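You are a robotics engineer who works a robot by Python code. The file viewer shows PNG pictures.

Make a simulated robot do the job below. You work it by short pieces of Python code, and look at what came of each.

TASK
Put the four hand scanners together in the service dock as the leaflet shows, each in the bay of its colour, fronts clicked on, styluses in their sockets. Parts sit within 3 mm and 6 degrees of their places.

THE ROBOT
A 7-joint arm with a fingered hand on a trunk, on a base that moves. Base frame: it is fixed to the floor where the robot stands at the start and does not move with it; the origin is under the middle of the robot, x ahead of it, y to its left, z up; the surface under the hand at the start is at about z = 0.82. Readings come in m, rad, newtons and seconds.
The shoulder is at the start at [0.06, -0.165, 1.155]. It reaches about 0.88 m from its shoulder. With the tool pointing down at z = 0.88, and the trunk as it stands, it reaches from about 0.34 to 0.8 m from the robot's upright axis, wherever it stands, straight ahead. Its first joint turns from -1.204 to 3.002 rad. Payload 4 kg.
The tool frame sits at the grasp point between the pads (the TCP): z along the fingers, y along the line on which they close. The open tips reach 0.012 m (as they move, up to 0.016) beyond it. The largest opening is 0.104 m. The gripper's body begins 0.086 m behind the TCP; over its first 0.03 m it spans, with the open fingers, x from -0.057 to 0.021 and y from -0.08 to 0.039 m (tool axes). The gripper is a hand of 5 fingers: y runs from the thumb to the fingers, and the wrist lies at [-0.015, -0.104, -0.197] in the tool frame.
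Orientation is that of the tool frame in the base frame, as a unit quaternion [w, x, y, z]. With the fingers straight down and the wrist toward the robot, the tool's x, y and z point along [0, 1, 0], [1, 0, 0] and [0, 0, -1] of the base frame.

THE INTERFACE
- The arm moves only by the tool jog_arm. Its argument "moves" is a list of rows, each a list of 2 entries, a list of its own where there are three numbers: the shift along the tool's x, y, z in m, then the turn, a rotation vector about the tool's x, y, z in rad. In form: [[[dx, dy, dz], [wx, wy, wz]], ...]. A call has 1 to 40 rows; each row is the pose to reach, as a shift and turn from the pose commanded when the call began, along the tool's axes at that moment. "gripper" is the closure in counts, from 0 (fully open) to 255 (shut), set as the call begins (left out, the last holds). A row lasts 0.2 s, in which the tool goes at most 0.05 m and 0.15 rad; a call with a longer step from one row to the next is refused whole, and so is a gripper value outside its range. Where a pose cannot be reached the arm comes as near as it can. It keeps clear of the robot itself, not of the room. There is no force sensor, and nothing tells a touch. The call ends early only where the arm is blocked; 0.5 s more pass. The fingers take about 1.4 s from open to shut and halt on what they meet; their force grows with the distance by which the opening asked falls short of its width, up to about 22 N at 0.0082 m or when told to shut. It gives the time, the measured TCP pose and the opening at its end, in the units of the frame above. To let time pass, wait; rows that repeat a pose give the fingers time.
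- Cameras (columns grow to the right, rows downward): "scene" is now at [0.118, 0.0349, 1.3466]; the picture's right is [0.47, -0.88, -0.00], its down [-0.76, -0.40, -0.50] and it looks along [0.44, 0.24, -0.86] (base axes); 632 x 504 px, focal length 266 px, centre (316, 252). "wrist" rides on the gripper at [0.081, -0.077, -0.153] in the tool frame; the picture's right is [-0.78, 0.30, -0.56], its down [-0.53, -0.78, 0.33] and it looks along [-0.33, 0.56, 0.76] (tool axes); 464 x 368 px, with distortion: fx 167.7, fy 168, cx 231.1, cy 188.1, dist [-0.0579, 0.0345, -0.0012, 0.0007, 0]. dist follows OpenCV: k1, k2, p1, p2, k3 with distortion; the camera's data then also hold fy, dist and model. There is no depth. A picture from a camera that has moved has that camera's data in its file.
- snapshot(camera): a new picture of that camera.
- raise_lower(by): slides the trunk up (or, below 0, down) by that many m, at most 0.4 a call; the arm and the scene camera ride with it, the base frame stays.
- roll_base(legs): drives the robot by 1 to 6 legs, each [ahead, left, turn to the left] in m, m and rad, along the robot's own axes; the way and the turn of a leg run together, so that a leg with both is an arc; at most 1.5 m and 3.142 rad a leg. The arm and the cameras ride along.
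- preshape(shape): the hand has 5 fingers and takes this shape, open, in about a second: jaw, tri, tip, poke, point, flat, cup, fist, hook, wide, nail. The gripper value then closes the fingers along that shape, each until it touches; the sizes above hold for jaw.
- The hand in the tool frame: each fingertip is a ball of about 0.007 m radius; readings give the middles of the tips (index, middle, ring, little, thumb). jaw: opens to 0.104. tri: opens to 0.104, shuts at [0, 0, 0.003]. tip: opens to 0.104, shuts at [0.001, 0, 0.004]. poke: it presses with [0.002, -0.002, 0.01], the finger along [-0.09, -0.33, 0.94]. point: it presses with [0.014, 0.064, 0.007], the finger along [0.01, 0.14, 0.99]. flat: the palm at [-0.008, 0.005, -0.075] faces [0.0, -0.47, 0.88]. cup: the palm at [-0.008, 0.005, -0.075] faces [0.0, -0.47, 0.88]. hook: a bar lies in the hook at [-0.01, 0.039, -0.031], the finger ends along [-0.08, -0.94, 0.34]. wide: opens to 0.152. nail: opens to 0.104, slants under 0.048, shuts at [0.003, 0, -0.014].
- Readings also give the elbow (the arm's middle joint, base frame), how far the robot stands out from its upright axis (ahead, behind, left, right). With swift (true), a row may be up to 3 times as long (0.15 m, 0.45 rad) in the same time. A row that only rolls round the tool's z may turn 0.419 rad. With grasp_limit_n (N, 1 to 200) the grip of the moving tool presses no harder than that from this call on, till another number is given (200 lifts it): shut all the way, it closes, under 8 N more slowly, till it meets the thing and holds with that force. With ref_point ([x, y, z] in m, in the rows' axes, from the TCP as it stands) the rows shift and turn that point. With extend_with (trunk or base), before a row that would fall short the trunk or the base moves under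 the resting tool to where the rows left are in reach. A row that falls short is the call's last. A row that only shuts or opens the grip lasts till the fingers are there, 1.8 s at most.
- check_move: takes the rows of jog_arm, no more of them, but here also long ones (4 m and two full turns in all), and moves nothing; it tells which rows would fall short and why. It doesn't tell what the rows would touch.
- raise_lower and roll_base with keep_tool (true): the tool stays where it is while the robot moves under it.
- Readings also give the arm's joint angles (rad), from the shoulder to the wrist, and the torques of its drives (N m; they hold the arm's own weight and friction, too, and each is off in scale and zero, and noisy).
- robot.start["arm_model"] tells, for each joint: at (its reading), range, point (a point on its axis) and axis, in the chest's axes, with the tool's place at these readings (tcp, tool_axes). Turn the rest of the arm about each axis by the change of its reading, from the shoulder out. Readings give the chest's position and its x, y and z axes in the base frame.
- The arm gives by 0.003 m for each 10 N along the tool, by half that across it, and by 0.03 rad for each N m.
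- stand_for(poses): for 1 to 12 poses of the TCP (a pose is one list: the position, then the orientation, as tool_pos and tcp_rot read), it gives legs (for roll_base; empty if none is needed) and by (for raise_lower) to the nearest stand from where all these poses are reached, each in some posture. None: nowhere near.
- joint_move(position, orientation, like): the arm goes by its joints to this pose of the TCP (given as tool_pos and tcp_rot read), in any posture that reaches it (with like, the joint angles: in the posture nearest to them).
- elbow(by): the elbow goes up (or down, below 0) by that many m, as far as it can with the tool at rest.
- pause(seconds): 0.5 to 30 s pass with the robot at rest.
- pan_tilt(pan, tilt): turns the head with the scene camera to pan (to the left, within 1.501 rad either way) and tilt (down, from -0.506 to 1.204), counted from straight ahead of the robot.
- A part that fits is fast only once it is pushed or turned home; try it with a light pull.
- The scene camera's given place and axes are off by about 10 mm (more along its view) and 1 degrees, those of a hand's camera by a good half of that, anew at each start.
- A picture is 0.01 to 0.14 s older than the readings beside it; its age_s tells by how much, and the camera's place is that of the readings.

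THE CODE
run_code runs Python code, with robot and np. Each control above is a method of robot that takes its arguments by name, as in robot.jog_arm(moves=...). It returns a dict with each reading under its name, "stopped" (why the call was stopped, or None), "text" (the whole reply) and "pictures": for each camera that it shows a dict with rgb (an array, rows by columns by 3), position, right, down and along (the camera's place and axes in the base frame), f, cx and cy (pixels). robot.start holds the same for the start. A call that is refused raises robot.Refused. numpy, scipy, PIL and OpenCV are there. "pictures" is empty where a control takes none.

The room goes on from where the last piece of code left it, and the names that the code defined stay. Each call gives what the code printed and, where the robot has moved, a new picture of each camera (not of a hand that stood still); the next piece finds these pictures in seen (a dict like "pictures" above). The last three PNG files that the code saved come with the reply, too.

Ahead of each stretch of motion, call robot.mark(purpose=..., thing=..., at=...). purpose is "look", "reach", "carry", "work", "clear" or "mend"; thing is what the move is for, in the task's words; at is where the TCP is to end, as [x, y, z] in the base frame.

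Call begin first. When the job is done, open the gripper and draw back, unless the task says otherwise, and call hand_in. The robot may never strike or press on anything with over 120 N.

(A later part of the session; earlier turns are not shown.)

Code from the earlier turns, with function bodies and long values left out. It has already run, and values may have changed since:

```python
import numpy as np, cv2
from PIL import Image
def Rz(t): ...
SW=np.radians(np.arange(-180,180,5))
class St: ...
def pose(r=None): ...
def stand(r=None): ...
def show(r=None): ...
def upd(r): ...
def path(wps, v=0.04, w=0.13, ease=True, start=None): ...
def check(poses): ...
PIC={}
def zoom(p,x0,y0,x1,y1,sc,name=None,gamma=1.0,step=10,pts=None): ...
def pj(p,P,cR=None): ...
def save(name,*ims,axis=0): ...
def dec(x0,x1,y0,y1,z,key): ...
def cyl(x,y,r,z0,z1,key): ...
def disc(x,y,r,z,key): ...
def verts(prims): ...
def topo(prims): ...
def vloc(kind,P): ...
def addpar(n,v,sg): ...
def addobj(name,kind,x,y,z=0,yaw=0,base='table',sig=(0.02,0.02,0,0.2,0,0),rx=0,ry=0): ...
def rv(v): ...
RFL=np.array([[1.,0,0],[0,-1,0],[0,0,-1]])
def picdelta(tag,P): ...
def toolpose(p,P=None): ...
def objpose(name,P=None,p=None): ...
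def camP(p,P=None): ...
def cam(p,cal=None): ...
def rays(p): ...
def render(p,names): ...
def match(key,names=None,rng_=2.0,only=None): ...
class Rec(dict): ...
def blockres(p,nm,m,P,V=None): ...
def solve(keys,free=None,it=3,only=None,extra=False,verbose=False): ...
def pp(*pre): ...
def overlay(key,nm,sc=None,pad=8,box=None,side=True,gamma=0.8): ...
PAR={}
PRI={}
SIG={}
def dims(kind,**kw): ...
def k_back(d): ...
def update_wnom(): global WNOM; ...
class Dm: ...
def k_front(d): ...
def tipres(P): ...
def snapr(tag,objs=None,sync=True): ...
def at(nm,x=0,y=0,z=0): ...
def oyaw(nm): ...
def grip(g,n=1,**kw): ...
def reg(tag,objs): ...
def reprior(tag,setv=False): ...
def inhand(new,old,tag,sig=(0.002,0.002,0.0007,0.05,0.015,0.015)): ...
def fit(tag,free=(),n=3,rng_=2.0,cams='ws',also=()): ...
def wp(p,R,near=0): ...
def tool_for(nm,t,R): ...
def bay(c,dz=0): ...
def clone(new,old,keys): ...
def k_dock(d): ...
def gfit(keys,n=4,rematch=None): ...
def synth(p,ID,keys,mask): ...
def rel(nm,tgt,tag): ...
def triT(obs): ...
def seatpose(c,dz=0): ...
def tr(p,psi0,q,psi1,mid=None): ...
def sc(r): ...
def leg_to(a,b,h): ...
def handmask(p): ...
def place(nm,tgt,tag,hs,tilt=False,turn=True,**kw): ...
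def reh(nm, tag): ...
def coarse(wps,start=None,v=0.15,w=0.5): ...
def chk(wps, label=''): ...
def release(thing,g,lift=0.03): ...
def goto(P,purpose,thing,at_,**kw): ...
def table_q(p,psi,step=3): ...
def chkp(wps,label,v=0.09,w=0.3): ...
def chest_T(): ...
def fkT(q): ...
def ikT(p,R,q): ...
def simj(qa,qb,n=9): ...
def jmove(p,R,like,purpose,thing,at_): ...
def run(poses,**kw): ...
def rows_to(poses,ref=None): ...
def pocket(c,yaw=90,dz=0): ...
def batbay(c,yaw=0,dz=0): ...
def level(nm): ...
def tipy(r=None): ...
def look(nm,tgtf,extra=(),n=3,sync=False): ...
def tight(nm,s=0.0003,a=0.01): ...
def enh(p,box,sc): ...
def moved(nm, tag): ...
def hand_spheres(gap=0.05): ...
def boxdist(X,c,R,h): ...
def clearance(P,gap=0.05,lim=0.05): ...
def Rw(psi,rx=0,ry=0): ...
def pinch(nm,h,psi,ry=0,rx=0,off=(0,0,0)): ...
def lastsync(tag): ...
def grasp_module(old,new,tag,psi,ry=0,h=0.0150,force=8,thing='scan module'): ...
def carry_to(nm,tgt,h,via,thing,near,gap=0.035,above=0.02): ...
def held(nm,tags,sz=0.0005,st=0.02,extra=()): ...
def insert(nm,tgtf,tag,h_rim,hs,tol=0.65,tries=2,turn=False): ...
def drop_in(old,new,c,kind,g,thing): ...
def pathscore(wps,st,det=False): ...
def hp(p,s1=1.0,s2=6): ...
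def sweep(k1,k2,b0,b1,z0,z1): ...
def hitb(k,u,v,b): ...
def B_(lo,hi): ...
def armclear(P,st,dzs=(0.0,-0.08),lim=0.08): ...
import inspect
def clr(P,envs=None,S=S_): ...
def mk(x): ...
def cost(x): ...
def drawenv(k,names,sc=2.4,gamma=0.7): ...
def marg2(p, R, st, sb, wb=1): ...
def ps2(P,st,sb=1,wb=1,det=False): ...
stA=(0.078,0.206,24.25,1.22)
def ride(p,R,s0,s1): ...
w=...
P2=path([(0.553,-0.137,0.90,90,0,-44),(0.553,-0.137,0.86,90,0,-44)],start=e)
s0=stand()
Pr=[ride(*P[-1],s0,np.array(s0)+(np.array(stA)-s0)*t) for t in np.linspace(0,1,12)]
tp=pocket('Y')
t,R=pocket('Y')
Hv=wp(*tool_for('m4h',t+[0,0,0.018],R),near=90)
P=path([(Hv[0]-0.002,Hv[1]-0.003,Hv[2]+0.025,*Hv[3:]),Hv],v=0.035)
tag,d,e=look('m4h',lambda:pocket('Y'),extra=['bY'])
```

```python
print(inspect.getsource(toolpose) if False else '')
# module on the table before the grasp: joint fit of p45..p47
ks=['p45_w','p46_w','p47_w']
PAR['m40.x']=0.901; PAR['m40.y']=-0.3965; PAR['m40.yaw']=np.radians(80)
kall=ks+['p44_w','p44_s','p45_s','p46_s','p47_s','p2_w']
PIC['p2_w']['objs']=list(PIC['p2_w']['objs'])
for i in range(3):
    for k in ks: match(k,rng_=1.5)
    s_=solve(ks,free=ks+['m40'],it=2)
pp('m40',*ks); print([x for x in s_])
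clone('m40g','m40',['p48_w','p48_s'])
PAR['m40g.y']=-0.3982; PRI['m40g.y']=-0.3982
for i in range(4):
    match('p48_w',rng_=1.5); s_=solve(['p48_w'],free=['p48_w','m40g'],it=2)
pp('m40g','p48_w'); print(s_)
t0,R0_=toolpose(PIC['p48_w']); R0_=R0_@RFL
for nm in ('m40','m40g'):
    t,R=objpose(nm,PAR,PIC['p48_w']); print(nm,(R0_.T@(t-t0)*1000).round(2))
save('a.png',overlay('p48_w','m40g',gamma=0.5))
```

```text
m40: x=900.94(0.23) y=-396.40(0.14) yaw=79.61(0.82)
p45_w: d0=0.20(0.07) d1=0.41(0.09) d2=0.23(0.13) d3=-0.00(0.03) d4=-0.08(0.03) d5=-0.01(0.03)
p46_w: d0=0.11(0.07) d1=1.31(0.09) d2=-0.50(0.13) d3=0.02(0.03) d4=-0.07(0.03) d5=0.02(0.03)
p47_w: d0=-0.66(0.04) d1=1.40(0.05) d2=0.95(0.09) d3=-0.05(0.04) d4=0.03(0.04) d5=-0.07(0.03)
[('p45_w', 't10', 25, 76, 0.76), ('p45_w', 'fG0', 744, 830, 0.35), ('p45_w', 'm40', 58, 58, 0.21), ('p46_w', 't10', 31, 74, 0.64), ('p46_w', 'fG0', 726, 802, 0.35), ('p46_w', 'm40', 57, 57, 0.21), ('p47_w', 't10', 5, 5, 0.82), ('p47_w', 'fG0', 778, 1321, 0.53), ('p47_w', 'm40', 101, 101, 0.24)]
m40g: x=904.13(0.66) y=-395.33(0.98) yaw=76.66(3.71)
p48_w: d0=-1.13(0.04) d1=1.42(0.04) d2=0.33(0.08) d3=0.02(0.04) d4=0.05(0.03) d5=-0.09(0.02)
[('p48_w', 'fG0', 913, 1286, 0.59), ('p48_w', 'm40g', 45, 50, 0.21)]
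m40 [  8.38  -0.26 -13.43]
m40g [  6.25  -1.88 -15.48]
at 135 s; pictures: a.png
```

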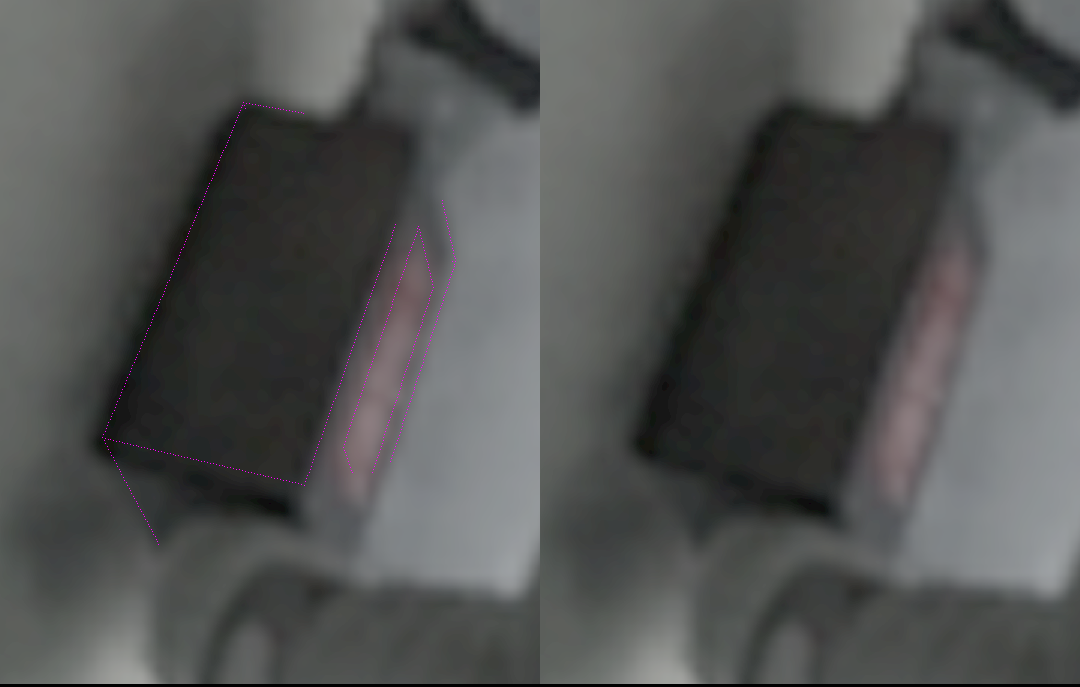

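```python
print({k:round(v*1000,2) for k,v in PAR.items() if k.startswith('front.')}); print({k:round(v*1000,2) for k,v in PAR.items() if k.startswith('back.')});print({k:round(v*1000,2) for k,v in PAR.items() if k.startswith('bat.') or k.startswith('mod.')})
pp('fG0')
save('a.png',overlay('p45_w','fG0',gamma=0.6,side=False,sc=5.5))
save('b.png',overlay('p47_w','fG0',gamma=0.6,side=False,sc=5,box=(0,170,200,368)))
```

```text
{'front.L': np.float64(149.76), 'front.HL': np.float64(58.87), 'front.W': np.float64(48.15), 'front.HW': np.float64(58.05), 'front.H': np.float64(11.45), 'front.sx': np.float64(44.32), 'front.bl': np.float64(50.38), 'front.bw': np.float64(47.6), 'front.sl': np.float64(43.46), 'front.sw': np.float64(41.88), 'front.ox': np.float64(2.74), 'front.ol': np.float64(13.36), 'front.ow': np.float64(32.23), 'front.kh': np.float64(0.81), 'front.kx': np.float64(-17.11), 'front.kp': np.float64(13.92), 'front.kq': np.float64(13.04), 'front.kl': np.float64(8.42), 'front.kw': np.float64(9.0)}
{'back.L': np.float64(149.46), 'back.HL': np.float64(59.3), 'back.w': np.float64(2.53), 'back.H': np.float64(14.52), 'back.W': np.float64(47.31), 'back.HW': np.float64(57.14), 'back.px': np.float64(56.88), 'back.pl': np.float64(23.84), 'back.pw': np.float64(37.84), 'back.v': np.float64(2.99), 'back.f': np.float64(3.42), 'back.dx': np.float64(-7.8), 'back.dh': np.float64(12.47), 'back.ph': np.float64(12.71), 'back.cw': np.float64(41.45), 'back.cz': np.float64(5.06), 'back.kx': np.float64(16.23), 'back.k': np.float64(16.55)}
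{'mod.L': np.float64(35.67), 'mod.W': np.float64(21.86), 'mod.H': np.float64(18.27), 'mod.l': np.float64(22.74), 'mod.w': np.float64(10.7), 'bat.L': np.float64(61.85), 'bat.W': np.float64(39.92), 'bat.H': np.float64(18.27), 'bat.l': np.float64(39.4), 'bat.w': np.float64(27.43)}
fG0: x=781.04(0.50) y=-463.88(0.50) yaw=179.56(0.12)
at 135 s; pictures: a.png, b.png
```

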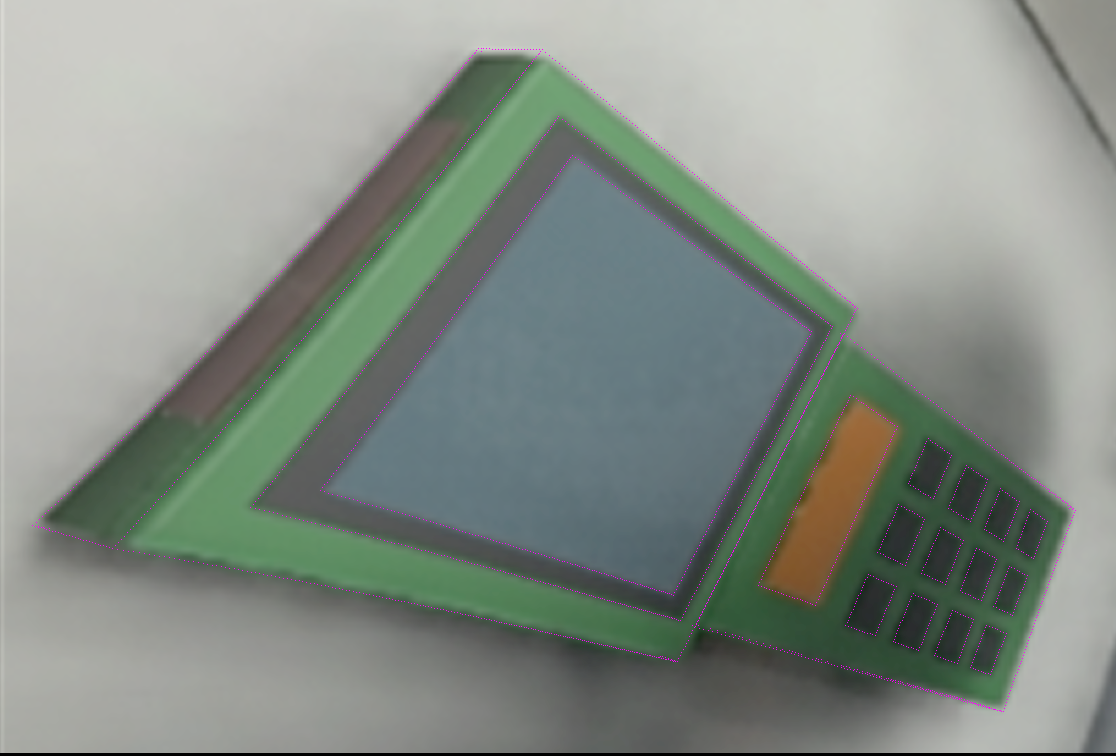

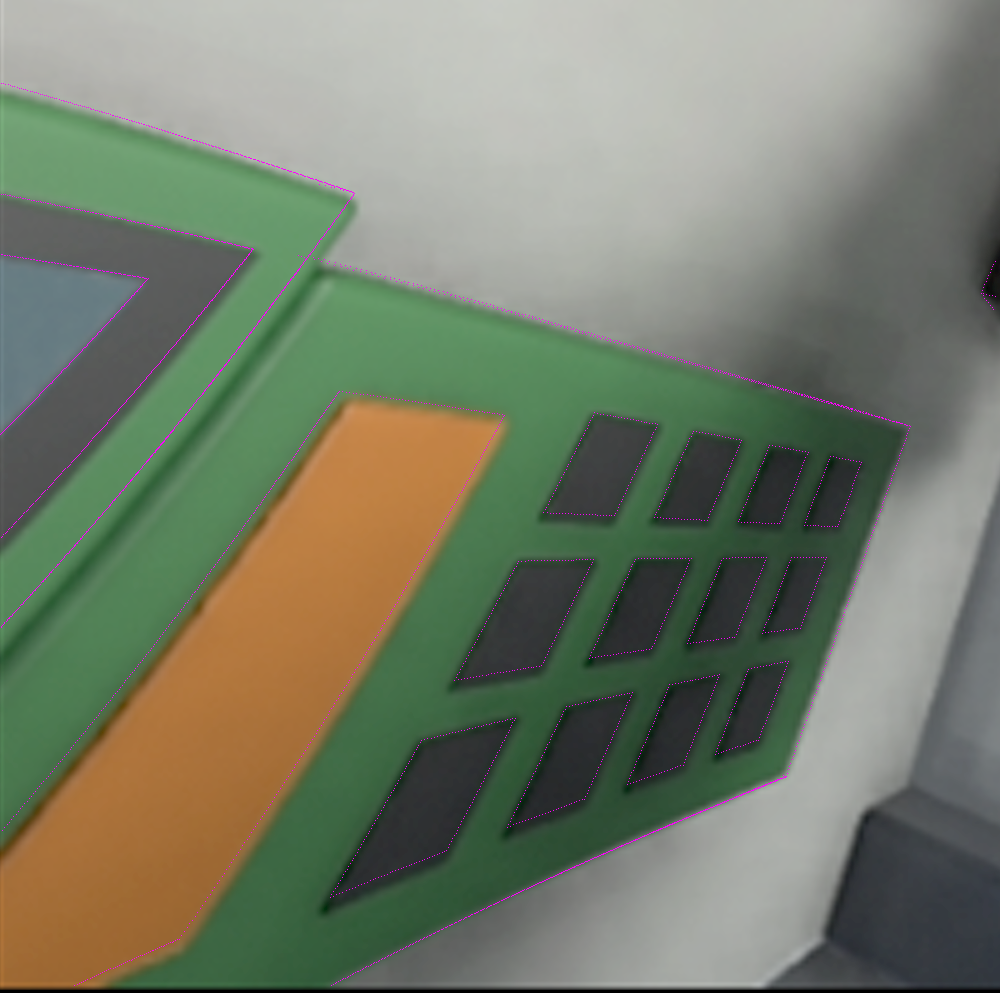

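```python
for n_,v_,s_ in (('x',0.00796,0.0004),('y',0.0003,0.0004),('z',-0.01206,0.0004)): PAR['m4h.'+n_]=PRI['m4h.'+n_]=v_; SIG['m4h.'+n_]=s_
PRI['m4h.yaw']=PAR['m4h.yaw']=np.radians(-89.6); SIG['m4h.yaw']=0.015
rel('m4h',pocket('Y'),tag)
place('m4h',pocket('Y'),tag,[0.0145,0.0112],turn=False)
tag,d,e=look('m4h',lambda:pocket('Y'))
save('a.png',overlay(tag+'_w','m4h',gamma=0.6,pad=16,sc=9))
```

```text
m4h vs place: d(mm) [ 0.98  0.09 17.98] rot xyz(deg) [-0.31 -0.09  0.27]
t 135.8 tcp [ 0.5502 -0.1379  0.8613] yaw 89.80 zaxis [ 0.6936 -0.0093] gap 0.0319 stopped None
   q [ 2.02  2.37 -2.27  1.82  2.11 -0.78 -2.33] elbow [ 0.116 -0.23   1.108] stand [ 0.081  0.201 24.074  1.221]
p51 tool [ 0.5501 -0.1382  0.861 ] yaw 89.84 z [ 0.6907 -0.0082]  minus cmd [ 1.  -1.  -0.2] rot [0.05 0.28 0.06]
[('w', 'dk', 1289, 1502, 0.25), ('w', 'm4h', 44, 44, 0.1), ('s', 'dk', 744, 764, 0.12)]
p51_w: d0=0.21(0.03) d1=0.85(0.03) d2=1.74(0.04) d3=-0.13(0.01) d4=-0.16(0.02) d5=-0.06(0.01)
p51_s: d0=0.10(0.19) d1=-0.87(0.17) d2=-0.29(0.17) d3=0.04(0.01) d4=-0.00(0.02) d5=0.03(0.01)
m4h: x=7.47(0.23) y=0.56(0.28) z=-11.85(0.34) yaw=-89.75(0.74) rx=-2.29(1.13) ry=-42.24(0.83)
  m4h vs place: d(mm) [-0.76 -1.25 12.96] rot xyz(deg) [-1.61 -1.45  0.7 ]
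at 136 s; pictures: scene, wrist, a.png
```

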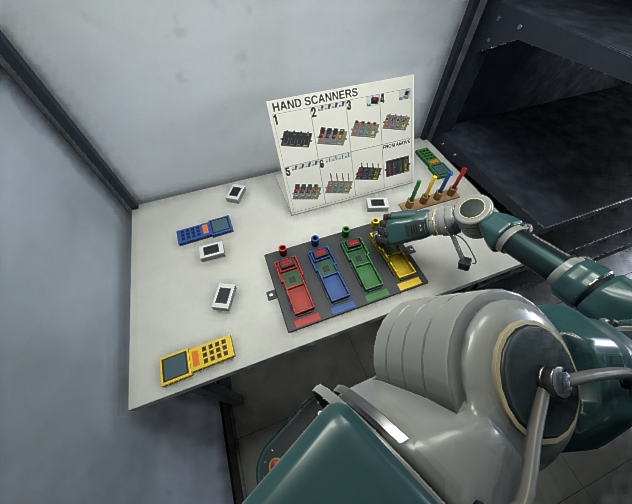

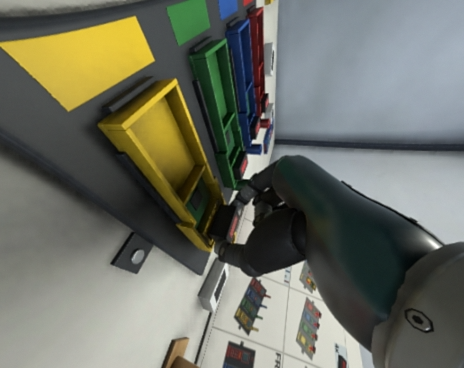

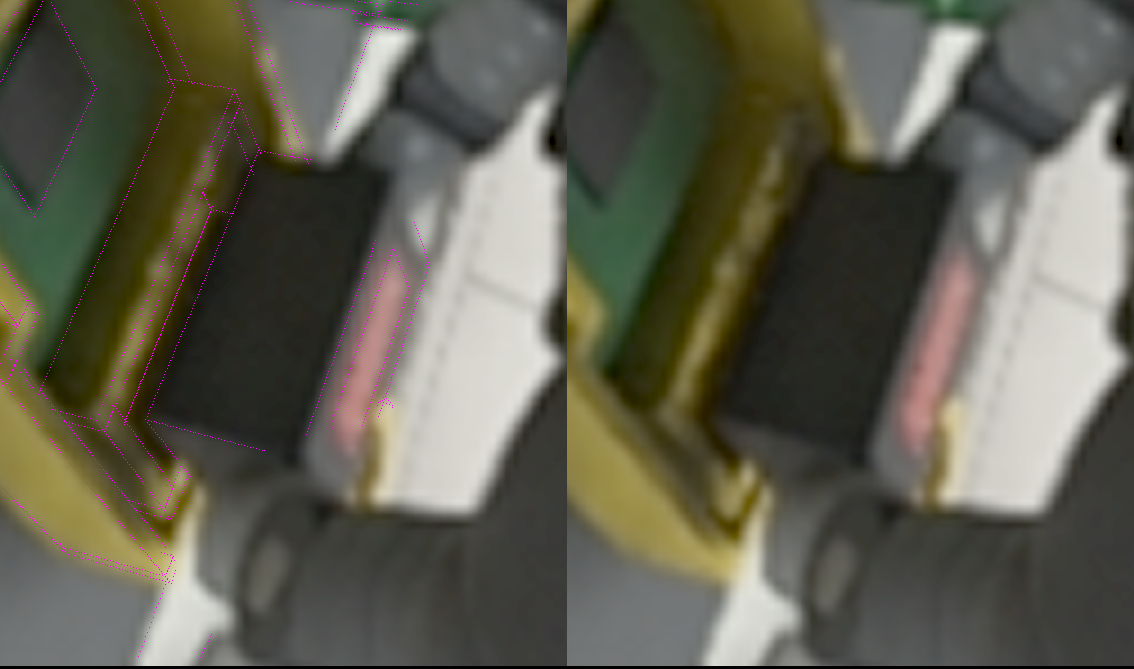

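```python
save('a.png',*[zoom(PIC[k],205,192,250,250,9,gamma=0.55,pts=[(222,205),(210,233),(227,240),(237,208)]) for k in ('p49_w','p50_w','p51_w')],axis=1)
for k in ('p49_w','p50_w','p51_w'):
    print(k,toolpose(PIC[k])[0].round(4),pose(PIC[k]['r'])[0].round(4),PIC[k]['r']['joint torques'])
```

```text
p49_w [ 0.5186 -0.1875  0.9671] [ 0.517  -0.1887  0.9673] [-5.0, -4.21, 6.89, 1.21, 0.75, 0.38, 0.01]
p50_w [ 0.5491 -0.1362  0.8679] [ 0.5486 -0.1367  0.8684] [-3.51, -6.44, 6.91, 2.28, 0.77, 0.18, 0.01]
p51_w [ 0.5502 -0.1376  0.8624] [ 0.5502 -0.1379  0.8613] [-2.74, -6.46, 6.69, 2.71, 0.64, 0.28, 0.0]
at 136 s; pictures: a.png
```

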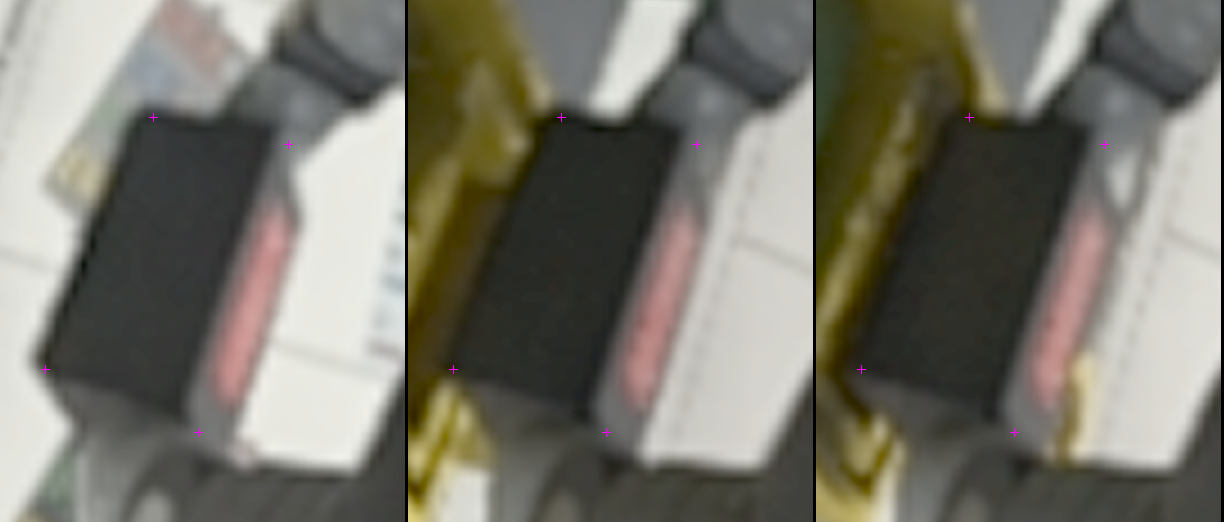

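```python
for n_,v_,s_ in (('x',0.00796,0.0001),('y',0.0003,0.0001),('z',-0.01206,0.0001),('yaw',np.radians(-89.6),0.003),('rx',np.radians(-0.6),0.003),('ry',np.radians(-43.7),0.003)): PAR['m4h.'+n_]=PRI['m4h.'+n_]=v_; SIG['m4h.'+n_]=s_
rel('m4h',pocket('Y'),tag)
place('m4h',pocket('Y'),tag,[0.0112,0.0102],turn=False)
tag,d,e=look('m4h',lambda:pocket('Y'))
if np.abs(d[:2]).max()<0.65:
    place('m4h',pocket('Y'),tag,[0.0085,0.007],turn=False)
    tag,d,e=look('m4h',lambda:pocket('Y'))
save('a.png',overlay(tag+'_w','m4h',gamma=0.6,pad=16,sc=9))
```

```text
m4h vs place: d(mm) [-0.5  -1.04 12.47] rot xyz(deg) [-0.15  0.08  0.23]
t 136.5 tcp [ 0.5482 -0.138   0.8603] yaw 89.80 zaxis [ 0.6936 -0.0093] gap 0.0319 stopped None
   q [ 2.02  2.38 -2.27  1.82  2.11 -0.78 -2.33] elbow [ 0.115 -0.228  1.11 ] stand [ 0.081  0.201 24.074  1.221]
p52 tool [ 0.5485 -0.1383  0.8598] yaw 89.74 z [ 0.6909 -0.0113]  minus cmd [-0.7 -1.2 -0.3] rot [-0.03  0.15 -0.04]
[('w', 'dk', 1177, 1500, 0.29), ('w', 'm4h', 51, 51, 0.19), ('s', 'dk', 741, 763, 0.12)]
p52_w: d0=0.06(0.03) d1=0.80(0.04) d2=0.36(0.04) d3=0.03(0.01) d4=-0.16(0.01) d5=0.01(0.01)
p52_s: d0=0.22(0.19) d1=-0.86(0.17) d2=-0.29(0.17) d3=0.04(0.01) d4=0.00(0.02) d5=0.02(0.01)
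m4h: x=8.00(0.08) y=0.29(0.10) z=-12.07(0.09) yaw=-89.60(0.17) rx=-0.59(0.17) ry=-43.72(0.17)
  m4h vs place: d(mm) [-0.69  0.29  9.7 ] rot xyz(deg) [-0.14  0.09  0.2 ]
at 136 s; pictures: scene, wrist, a.png
```

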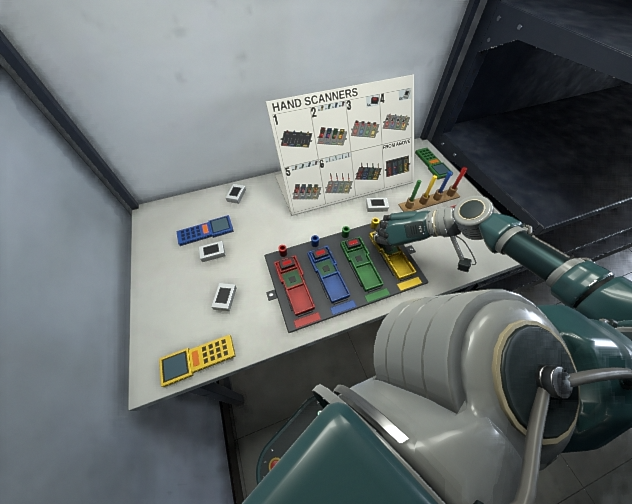

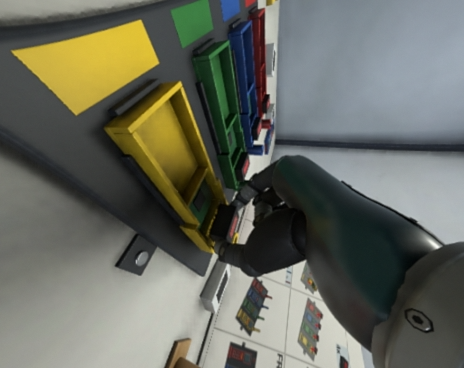

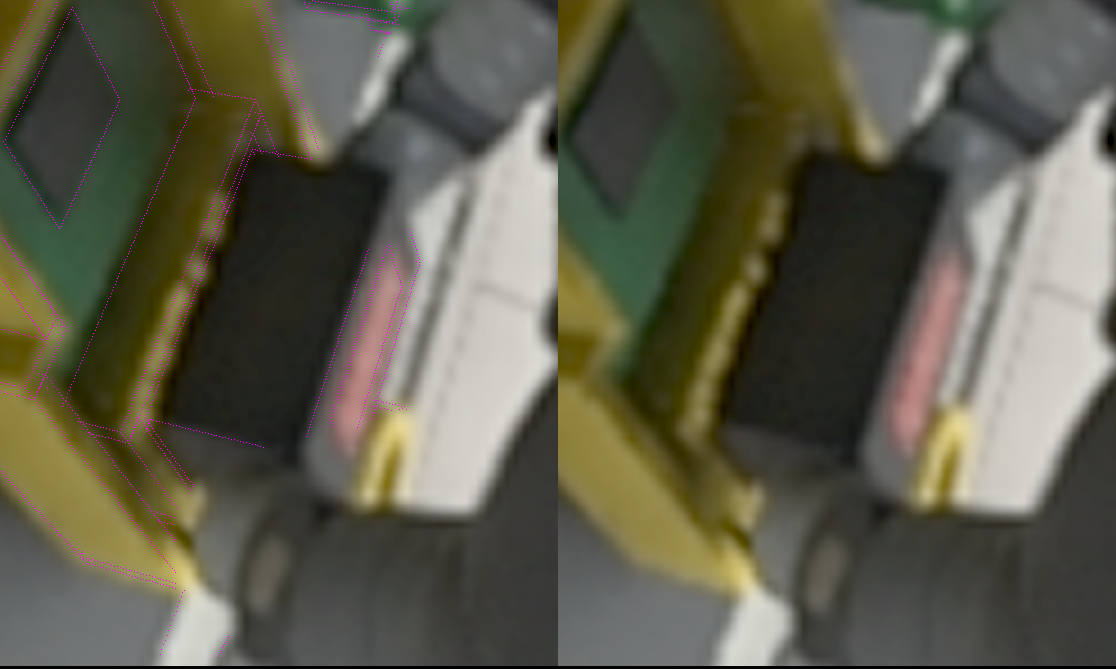

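```python
place('m4h',pocket('Y'),tag,[0.0085,0.0068],turn=False)
for n_ in 'xyz': SIG['m4h.'+n_]=0.0006
for n_ in ('rx','ry','yaw'): SIG['m4h.'+n_]=0.03
tag,d,e=look('m4h',lambda:pocket('Y'),extra=['bY'])
save('a.png',overlay(tag+'_w','m4h',gamma=0.6,pad=16,sc=9))
save('b.png',*[zoom(PIC[k],205,192,250,250,9,gamma=0.55,pts=[(222,205),(210,233),(227,240),(237,208)]) for k in ('p52_w',tag+'_w')],axis=1)
```

```text
t 137.0 tcp [ 0.5493 -0.1373  0.8565] yaw 89.80 zaxis [ 0.6936 -0.0093] gap 0.0319 stopped None
   q [ 2.02  2.37 -2.28  1.82  2.1  -0.78 -2.33] elbow [ 0.116 -0.229  1.105] stand [ 0.081  0.201 24.074  1.221]
p53 tool [ 0.5489 -0.1379  0.8568] yaw 89.86 z [ 0.6915 -0.0073]  minus cmd [-0.3 -0.7 -0. ] rot [0.17 0.11 0.12]
[('w', 'dk', 1162, 1498, 0.33), ('w', 'bY', 498, 675, 0.25), ('w', 'm4h', 26, 35, 0.29), ('s', 'dk', 754, 776, 0.11), ('s', 'bY', 70, 89, 0.17)]
p53_w: d0=0.64(0.04) d1=1.77(0.04) d2=0.33(0.05) d3=-0.07(0.01) d4=-0.11(0.02) d5=-0.05(0.01)
p53_s: d0=0.13(0.19) d1=-0.74(0.17) d2=-0.21(0.17) d3=0.04(0.01) d4=0.00(0.02) d5=0.02(0.01)
m4h: x=8.14(0.35) y=0.31(0.45) z=-12.13(0.51) yaw=-89.71(1.65) rx=-0.81(1.30) ry=-44.57(1.02)
bY: x=0.32(0.04) y=-135.34(0.07) yaw=0.59(0.07)
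  m4h vs place: d(mm) [ 0.56 -0.17  7.23] rot xyz(deg) [ 0.7  -0.22  0.22]
at 137 s; pictures: scene, wrist, a.png, b.png
```

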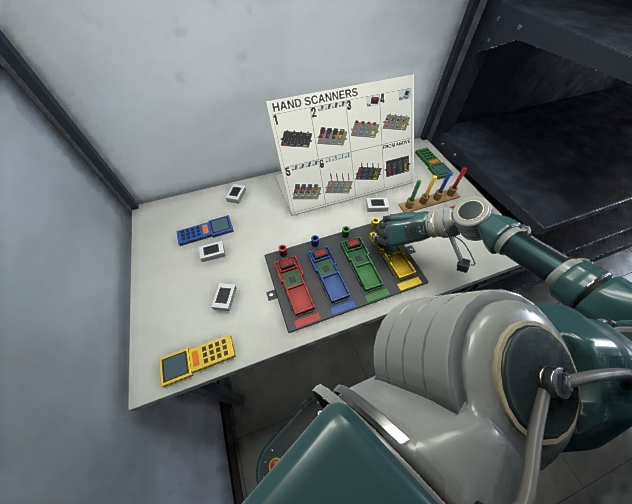

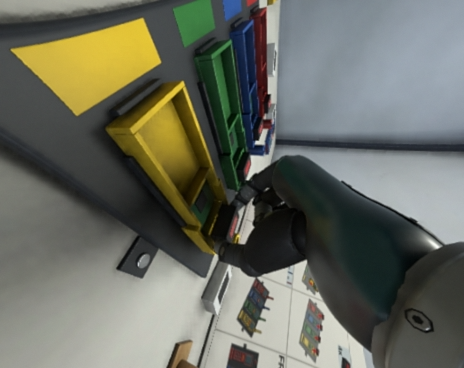

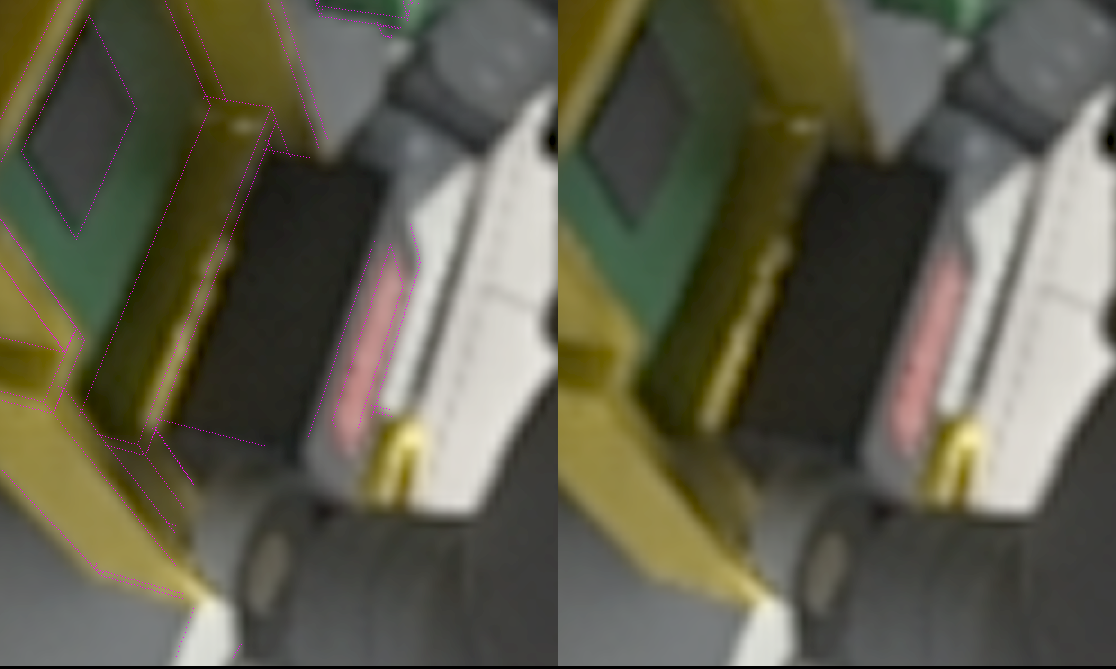

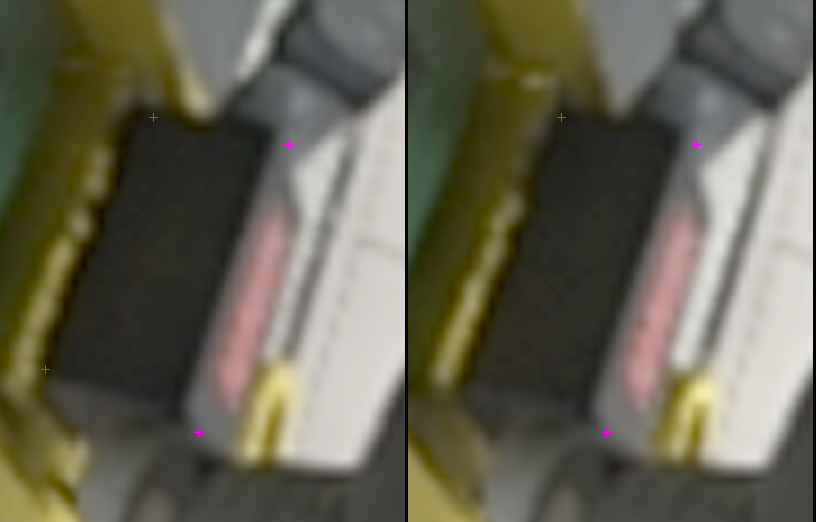

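```python
tag=drop_in('m4h','mY','Y','mod',152,'fourth scan module')
save('a.png',overlay(tag+'_w','mY',gamma=0.6,pad=16,sc=9))
```

```text
t 138.5 tcp [ 0.5494 -0.1373  0.8568] yaw 89.80 zaxis [ 0.6936 -0.0093] gap 0.0417 stopped None
   q [ 2.02  2.37 -2.28  1.82  2.1  -0.78 -2.33] elbow [ 0.116 -0.229  1.105] stand [ 0.081  0.201 24.074  1.221]
   tips [[0.0002, 0.0287, 0.0044], [-0.0094, -0.0039, -0.0477], [-0.0257, -0.0067, -0.0588], [-0.0356, -0.0077, -0.0626], [0.0004, -0.0282, 0.003]]
p54 tool [ 0.549  -0.1379  0.857 ] yaw 89.86 z [ 0.6918 -0.0075]  minus cmd [-0.2 -0.8  0.3] rot [0.16 0.09 0.11]
[('w', 'dk', 1210, 1488, 0.35), ('w', 'bY', 511, 675, 0.26), ('w', 'mY', 47, 55, 0.25), ('s', 'dk', 745, 763, 0.11), ('s', 'bY', 72, 89, 0.17)]
p54_w: d0=1.01(0.04) d1=1.93(0.04) d2=-0.45(0.04) d3=-0.04(0.01) d4=-0.14(0.01) d5=-0.05(0.01)
p54_s: d0=0.21(0.19) d1=-0.83(0.17) d2=-0.31(0.17) d3=0.04(0.01) d4=0.01(0.02) d5=0.02(0.01)
bY: x=0.52(0.04) y=-135.41(0.06) yaw=0.58(0.06)
mY: x=56.62(0.89) y=0.64(0.47) z=0.70(0.33) yaw=90.78(1.38)
at 139 s; pictures: scene, wrist, a.png
```

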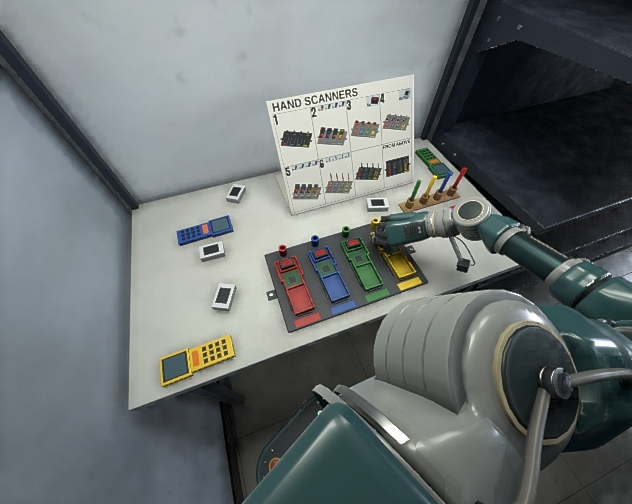

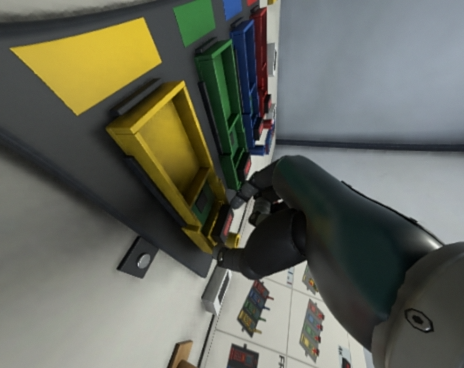

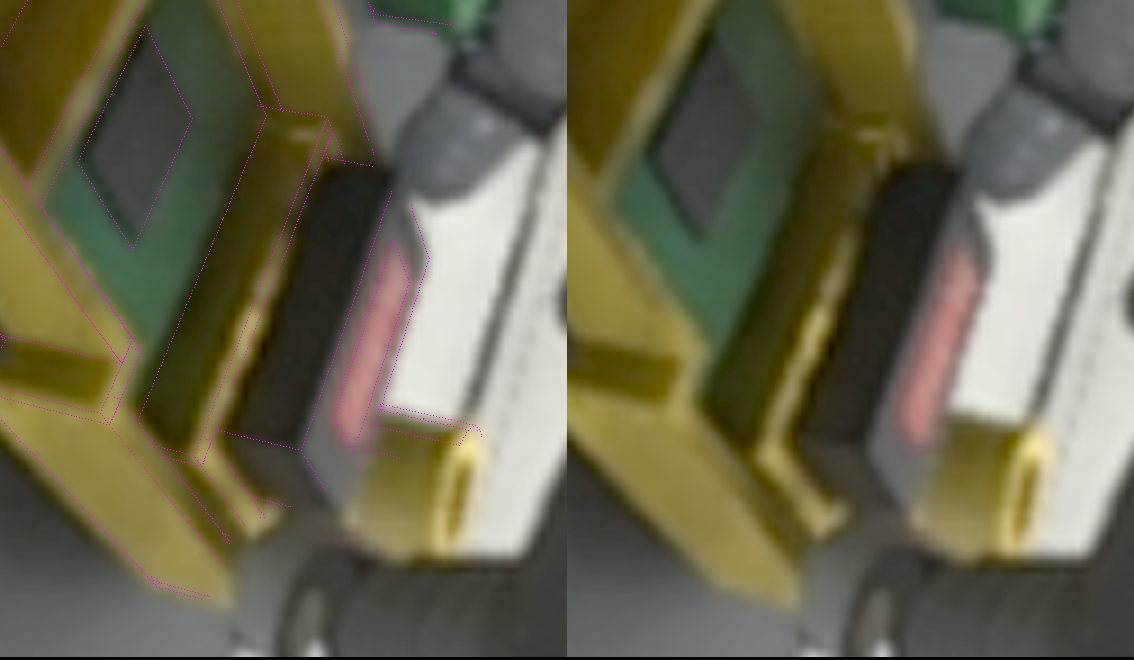

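```python
ks=['p44_w','p44_s','p47_s','p49_w','p49_s','p50_w','p52_w','p54_w','p54_s']
for m_ in ('mR','mB','mG'): SIG[m_+'.z']=0.004; SIG[m_+'.rx']=SIG[m_+'.ry']=0.0
for i in range(3):
    for k in ks: match(k,rng_=1.5)
    s_=solve(ks,free=ks+['mR','mB','mG','bR','bB','bG'],it=2)
pp('mR','mB','mG','mY','bR','bB','bG','bY')
save('a.png',overlay('p49_w','mB',gamma=0.6,box=(185,60,235,185),sc=8))
save('b.png',overlay('p44_w','mB',gamma=0.6,box=(140,45,215,130),sc=8))
```

```text
mR: x=57.15(0.13) y=-0.78(0.16) z=1.15(0.13) yaw=89.66(0.51)
mB: x=56.78(0.12) y=-0.53(0.16) z=0.99(0.11) yaw=89.82(0.51)
mG: x=57.30(0.12) y=0.00(0.13) z=1.02(0.12) yaw=89.82(0.49)
mY: x=56.62(0.89) y=0.64(0.47) z=0.70(0.33) yaw=90.78(1.38)
bR: x=0.61(0.04) y=134.99(0.04) yaw=1.57(0.04)
bB: x=0.67(0.03) y=45.23(0.03) yaw=1.64(0.04)
bG: x=-0.09(0.02) y=-45.39(0.03) yaw=-0.90(0.03)
bY: x=0.52(0.04) y=-135.41(0.06) yaw=0.58(0.06)
at 139 s; pictures: a.png, b.png
```

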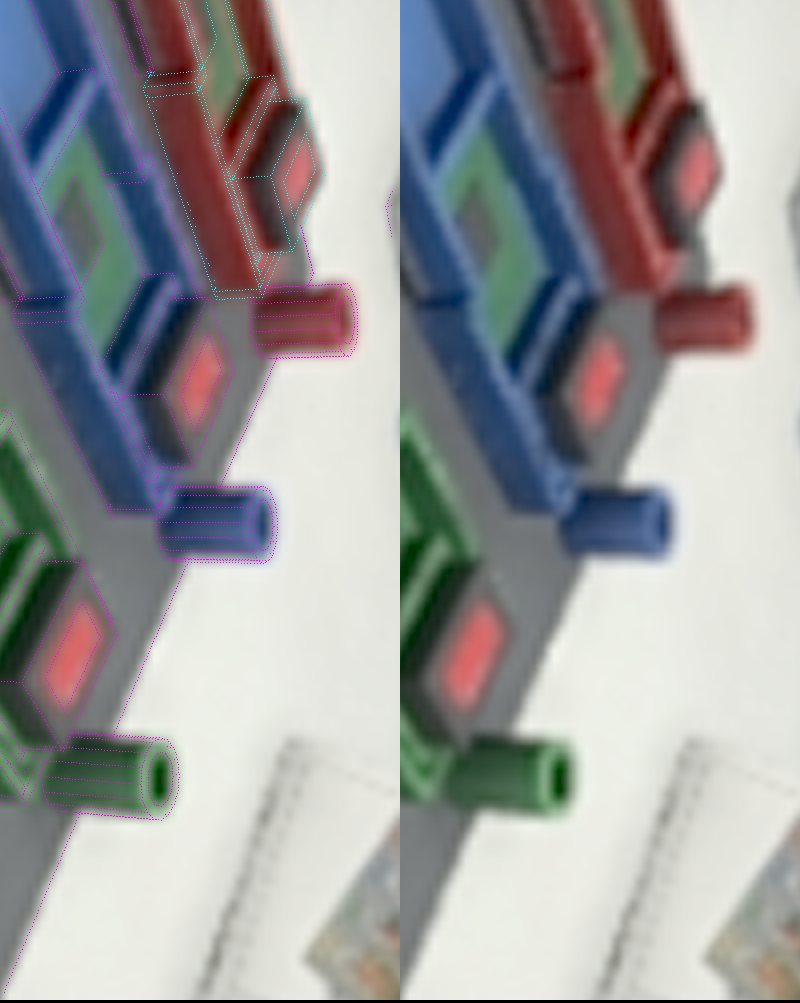

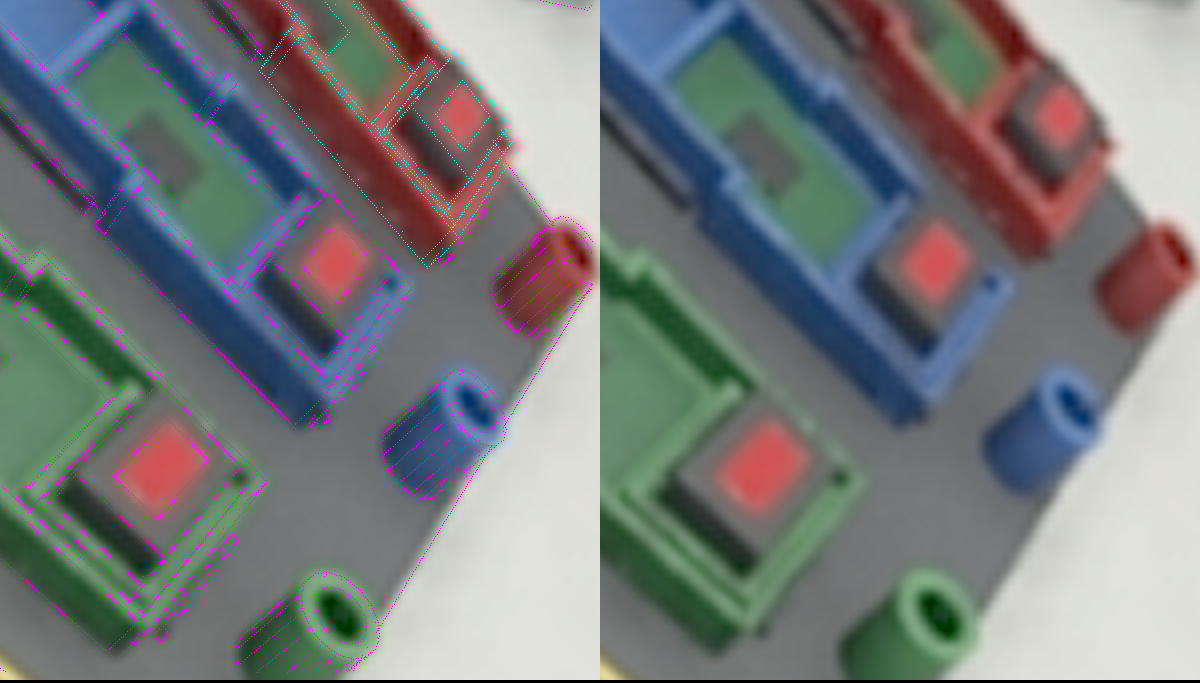

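```python
ims=[]
for k,nm in (('p44_w','t40'),('p49_w','t40'),('p50_w','t40'),('p47_s','t40'),('p44_s','t30'),('p44_s','t20'),('p44_s','t10'),('p44_w','t30')):
    uv=pj(PIC[k],at(nm,0,0,0.009)[None])[0]; ims.append(zoom(PIC[k],uv[0]-26,uv[1]-26,uv[0]+26,uv[1]+26,6,gamma=1.2))
Image.fromarray(np.concatenate([np.concatenate(ims[:4],1),np.concatenate(ims[4:],1)],0)).save('a.png')
# leaflet rectified from the close wrist views
def leaf(k,u0,u1,v0,v1,res=0.00015):
    o=np.array([0.7257,0.066,0.8229]); ev=np.array([0.872-0.7257,0,1.086-0.8229]); ev/=np.linalg.norm(ev)
    U,V=np.meshgrid(np.arange(u0,u1,res),np.arange(v1,v0,-res)); X=o+U[...,None]*np.array([0,-1,0])+V[...,None]*ev
    uv=pj(PIC[k],X).astype(np.float32); return cv2.remap(np.ascontiguousarray(PIC[k]['rgb']),uv[...,0],uv[...,1],cv2.INTER_CUBIC)
save('b.png',leaf('p45_w',0.30,0.425,0.13,0.27,0.00025),leaf('p44_w',0.30,0.425,0.13,0.27,0.00025),axis=1)
save('c.png',leaf('p44_w',0.0,0.425,0.0,0.13,0.00035),leaf('p45_w',0.0,0.425,0.0,0.13,0.00035))
```

```text
Traceback (most recent call last):
  File "code107", line 4, in <module>
    Image.fromarray(np.concatenate([np.concatenate(ims[:4],1),np.concatenate(ims[4:],1)],0)).save('a.png')
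                                                              ~~~~~~~~~~~~~~^^^^^^^^^^^
ValueError: all the input array dimensions except for the concatenation axis must match exactly, but along dimension 0, the array at index 0 has size 312 and the array at index 2 has size 311
at 139 s; pictures: none, as the robot has not moved
```

```python
ims=[i[:310,:310] for i in ims]
Image.fromarray(np.concatenate([np.concatenate(ims[:4],1),np.concatenate(ims[4:],1)],0)).save('a.png')
def leaf(k,u0,u1,v0,v1,res=0.00015):
    o=np.array([0.7257,0.066,0.8229]); ev=np.array([0.872-0.7257,0,1.086-0.8229]); ev/=np.linalg.norm(ev)
    U,V=np.meshgrid(np.arange(u0,u1,res),np.arange(v1,v0,-res)); X=o+U[...,None]*np.array([0,-1,0])+V[...,None]*ev
    uv=pj(PIC[k],X).astype(np.float32); return cv2.remap(np.ascontiguousarray(PIC[k]['rgb']),uv[...,0],uv[...,1],cv2.INTER_CUBIC)
save('b.png',leaf('p45_w',0.30,0.425,0.13,0.27,0.00025),leaf('p44_w',0.30,0.425,0.13,0.27,0.00025),axis=1)
save('c.png',leaf('p44_w',0.0,0.425,0.0,0.13,0.00035),leaf('p45_w',0.0,0.425,0.0,0.13,0.00035))
```

```text
at 139 s; pictures: a.png, b.png, c.png
```

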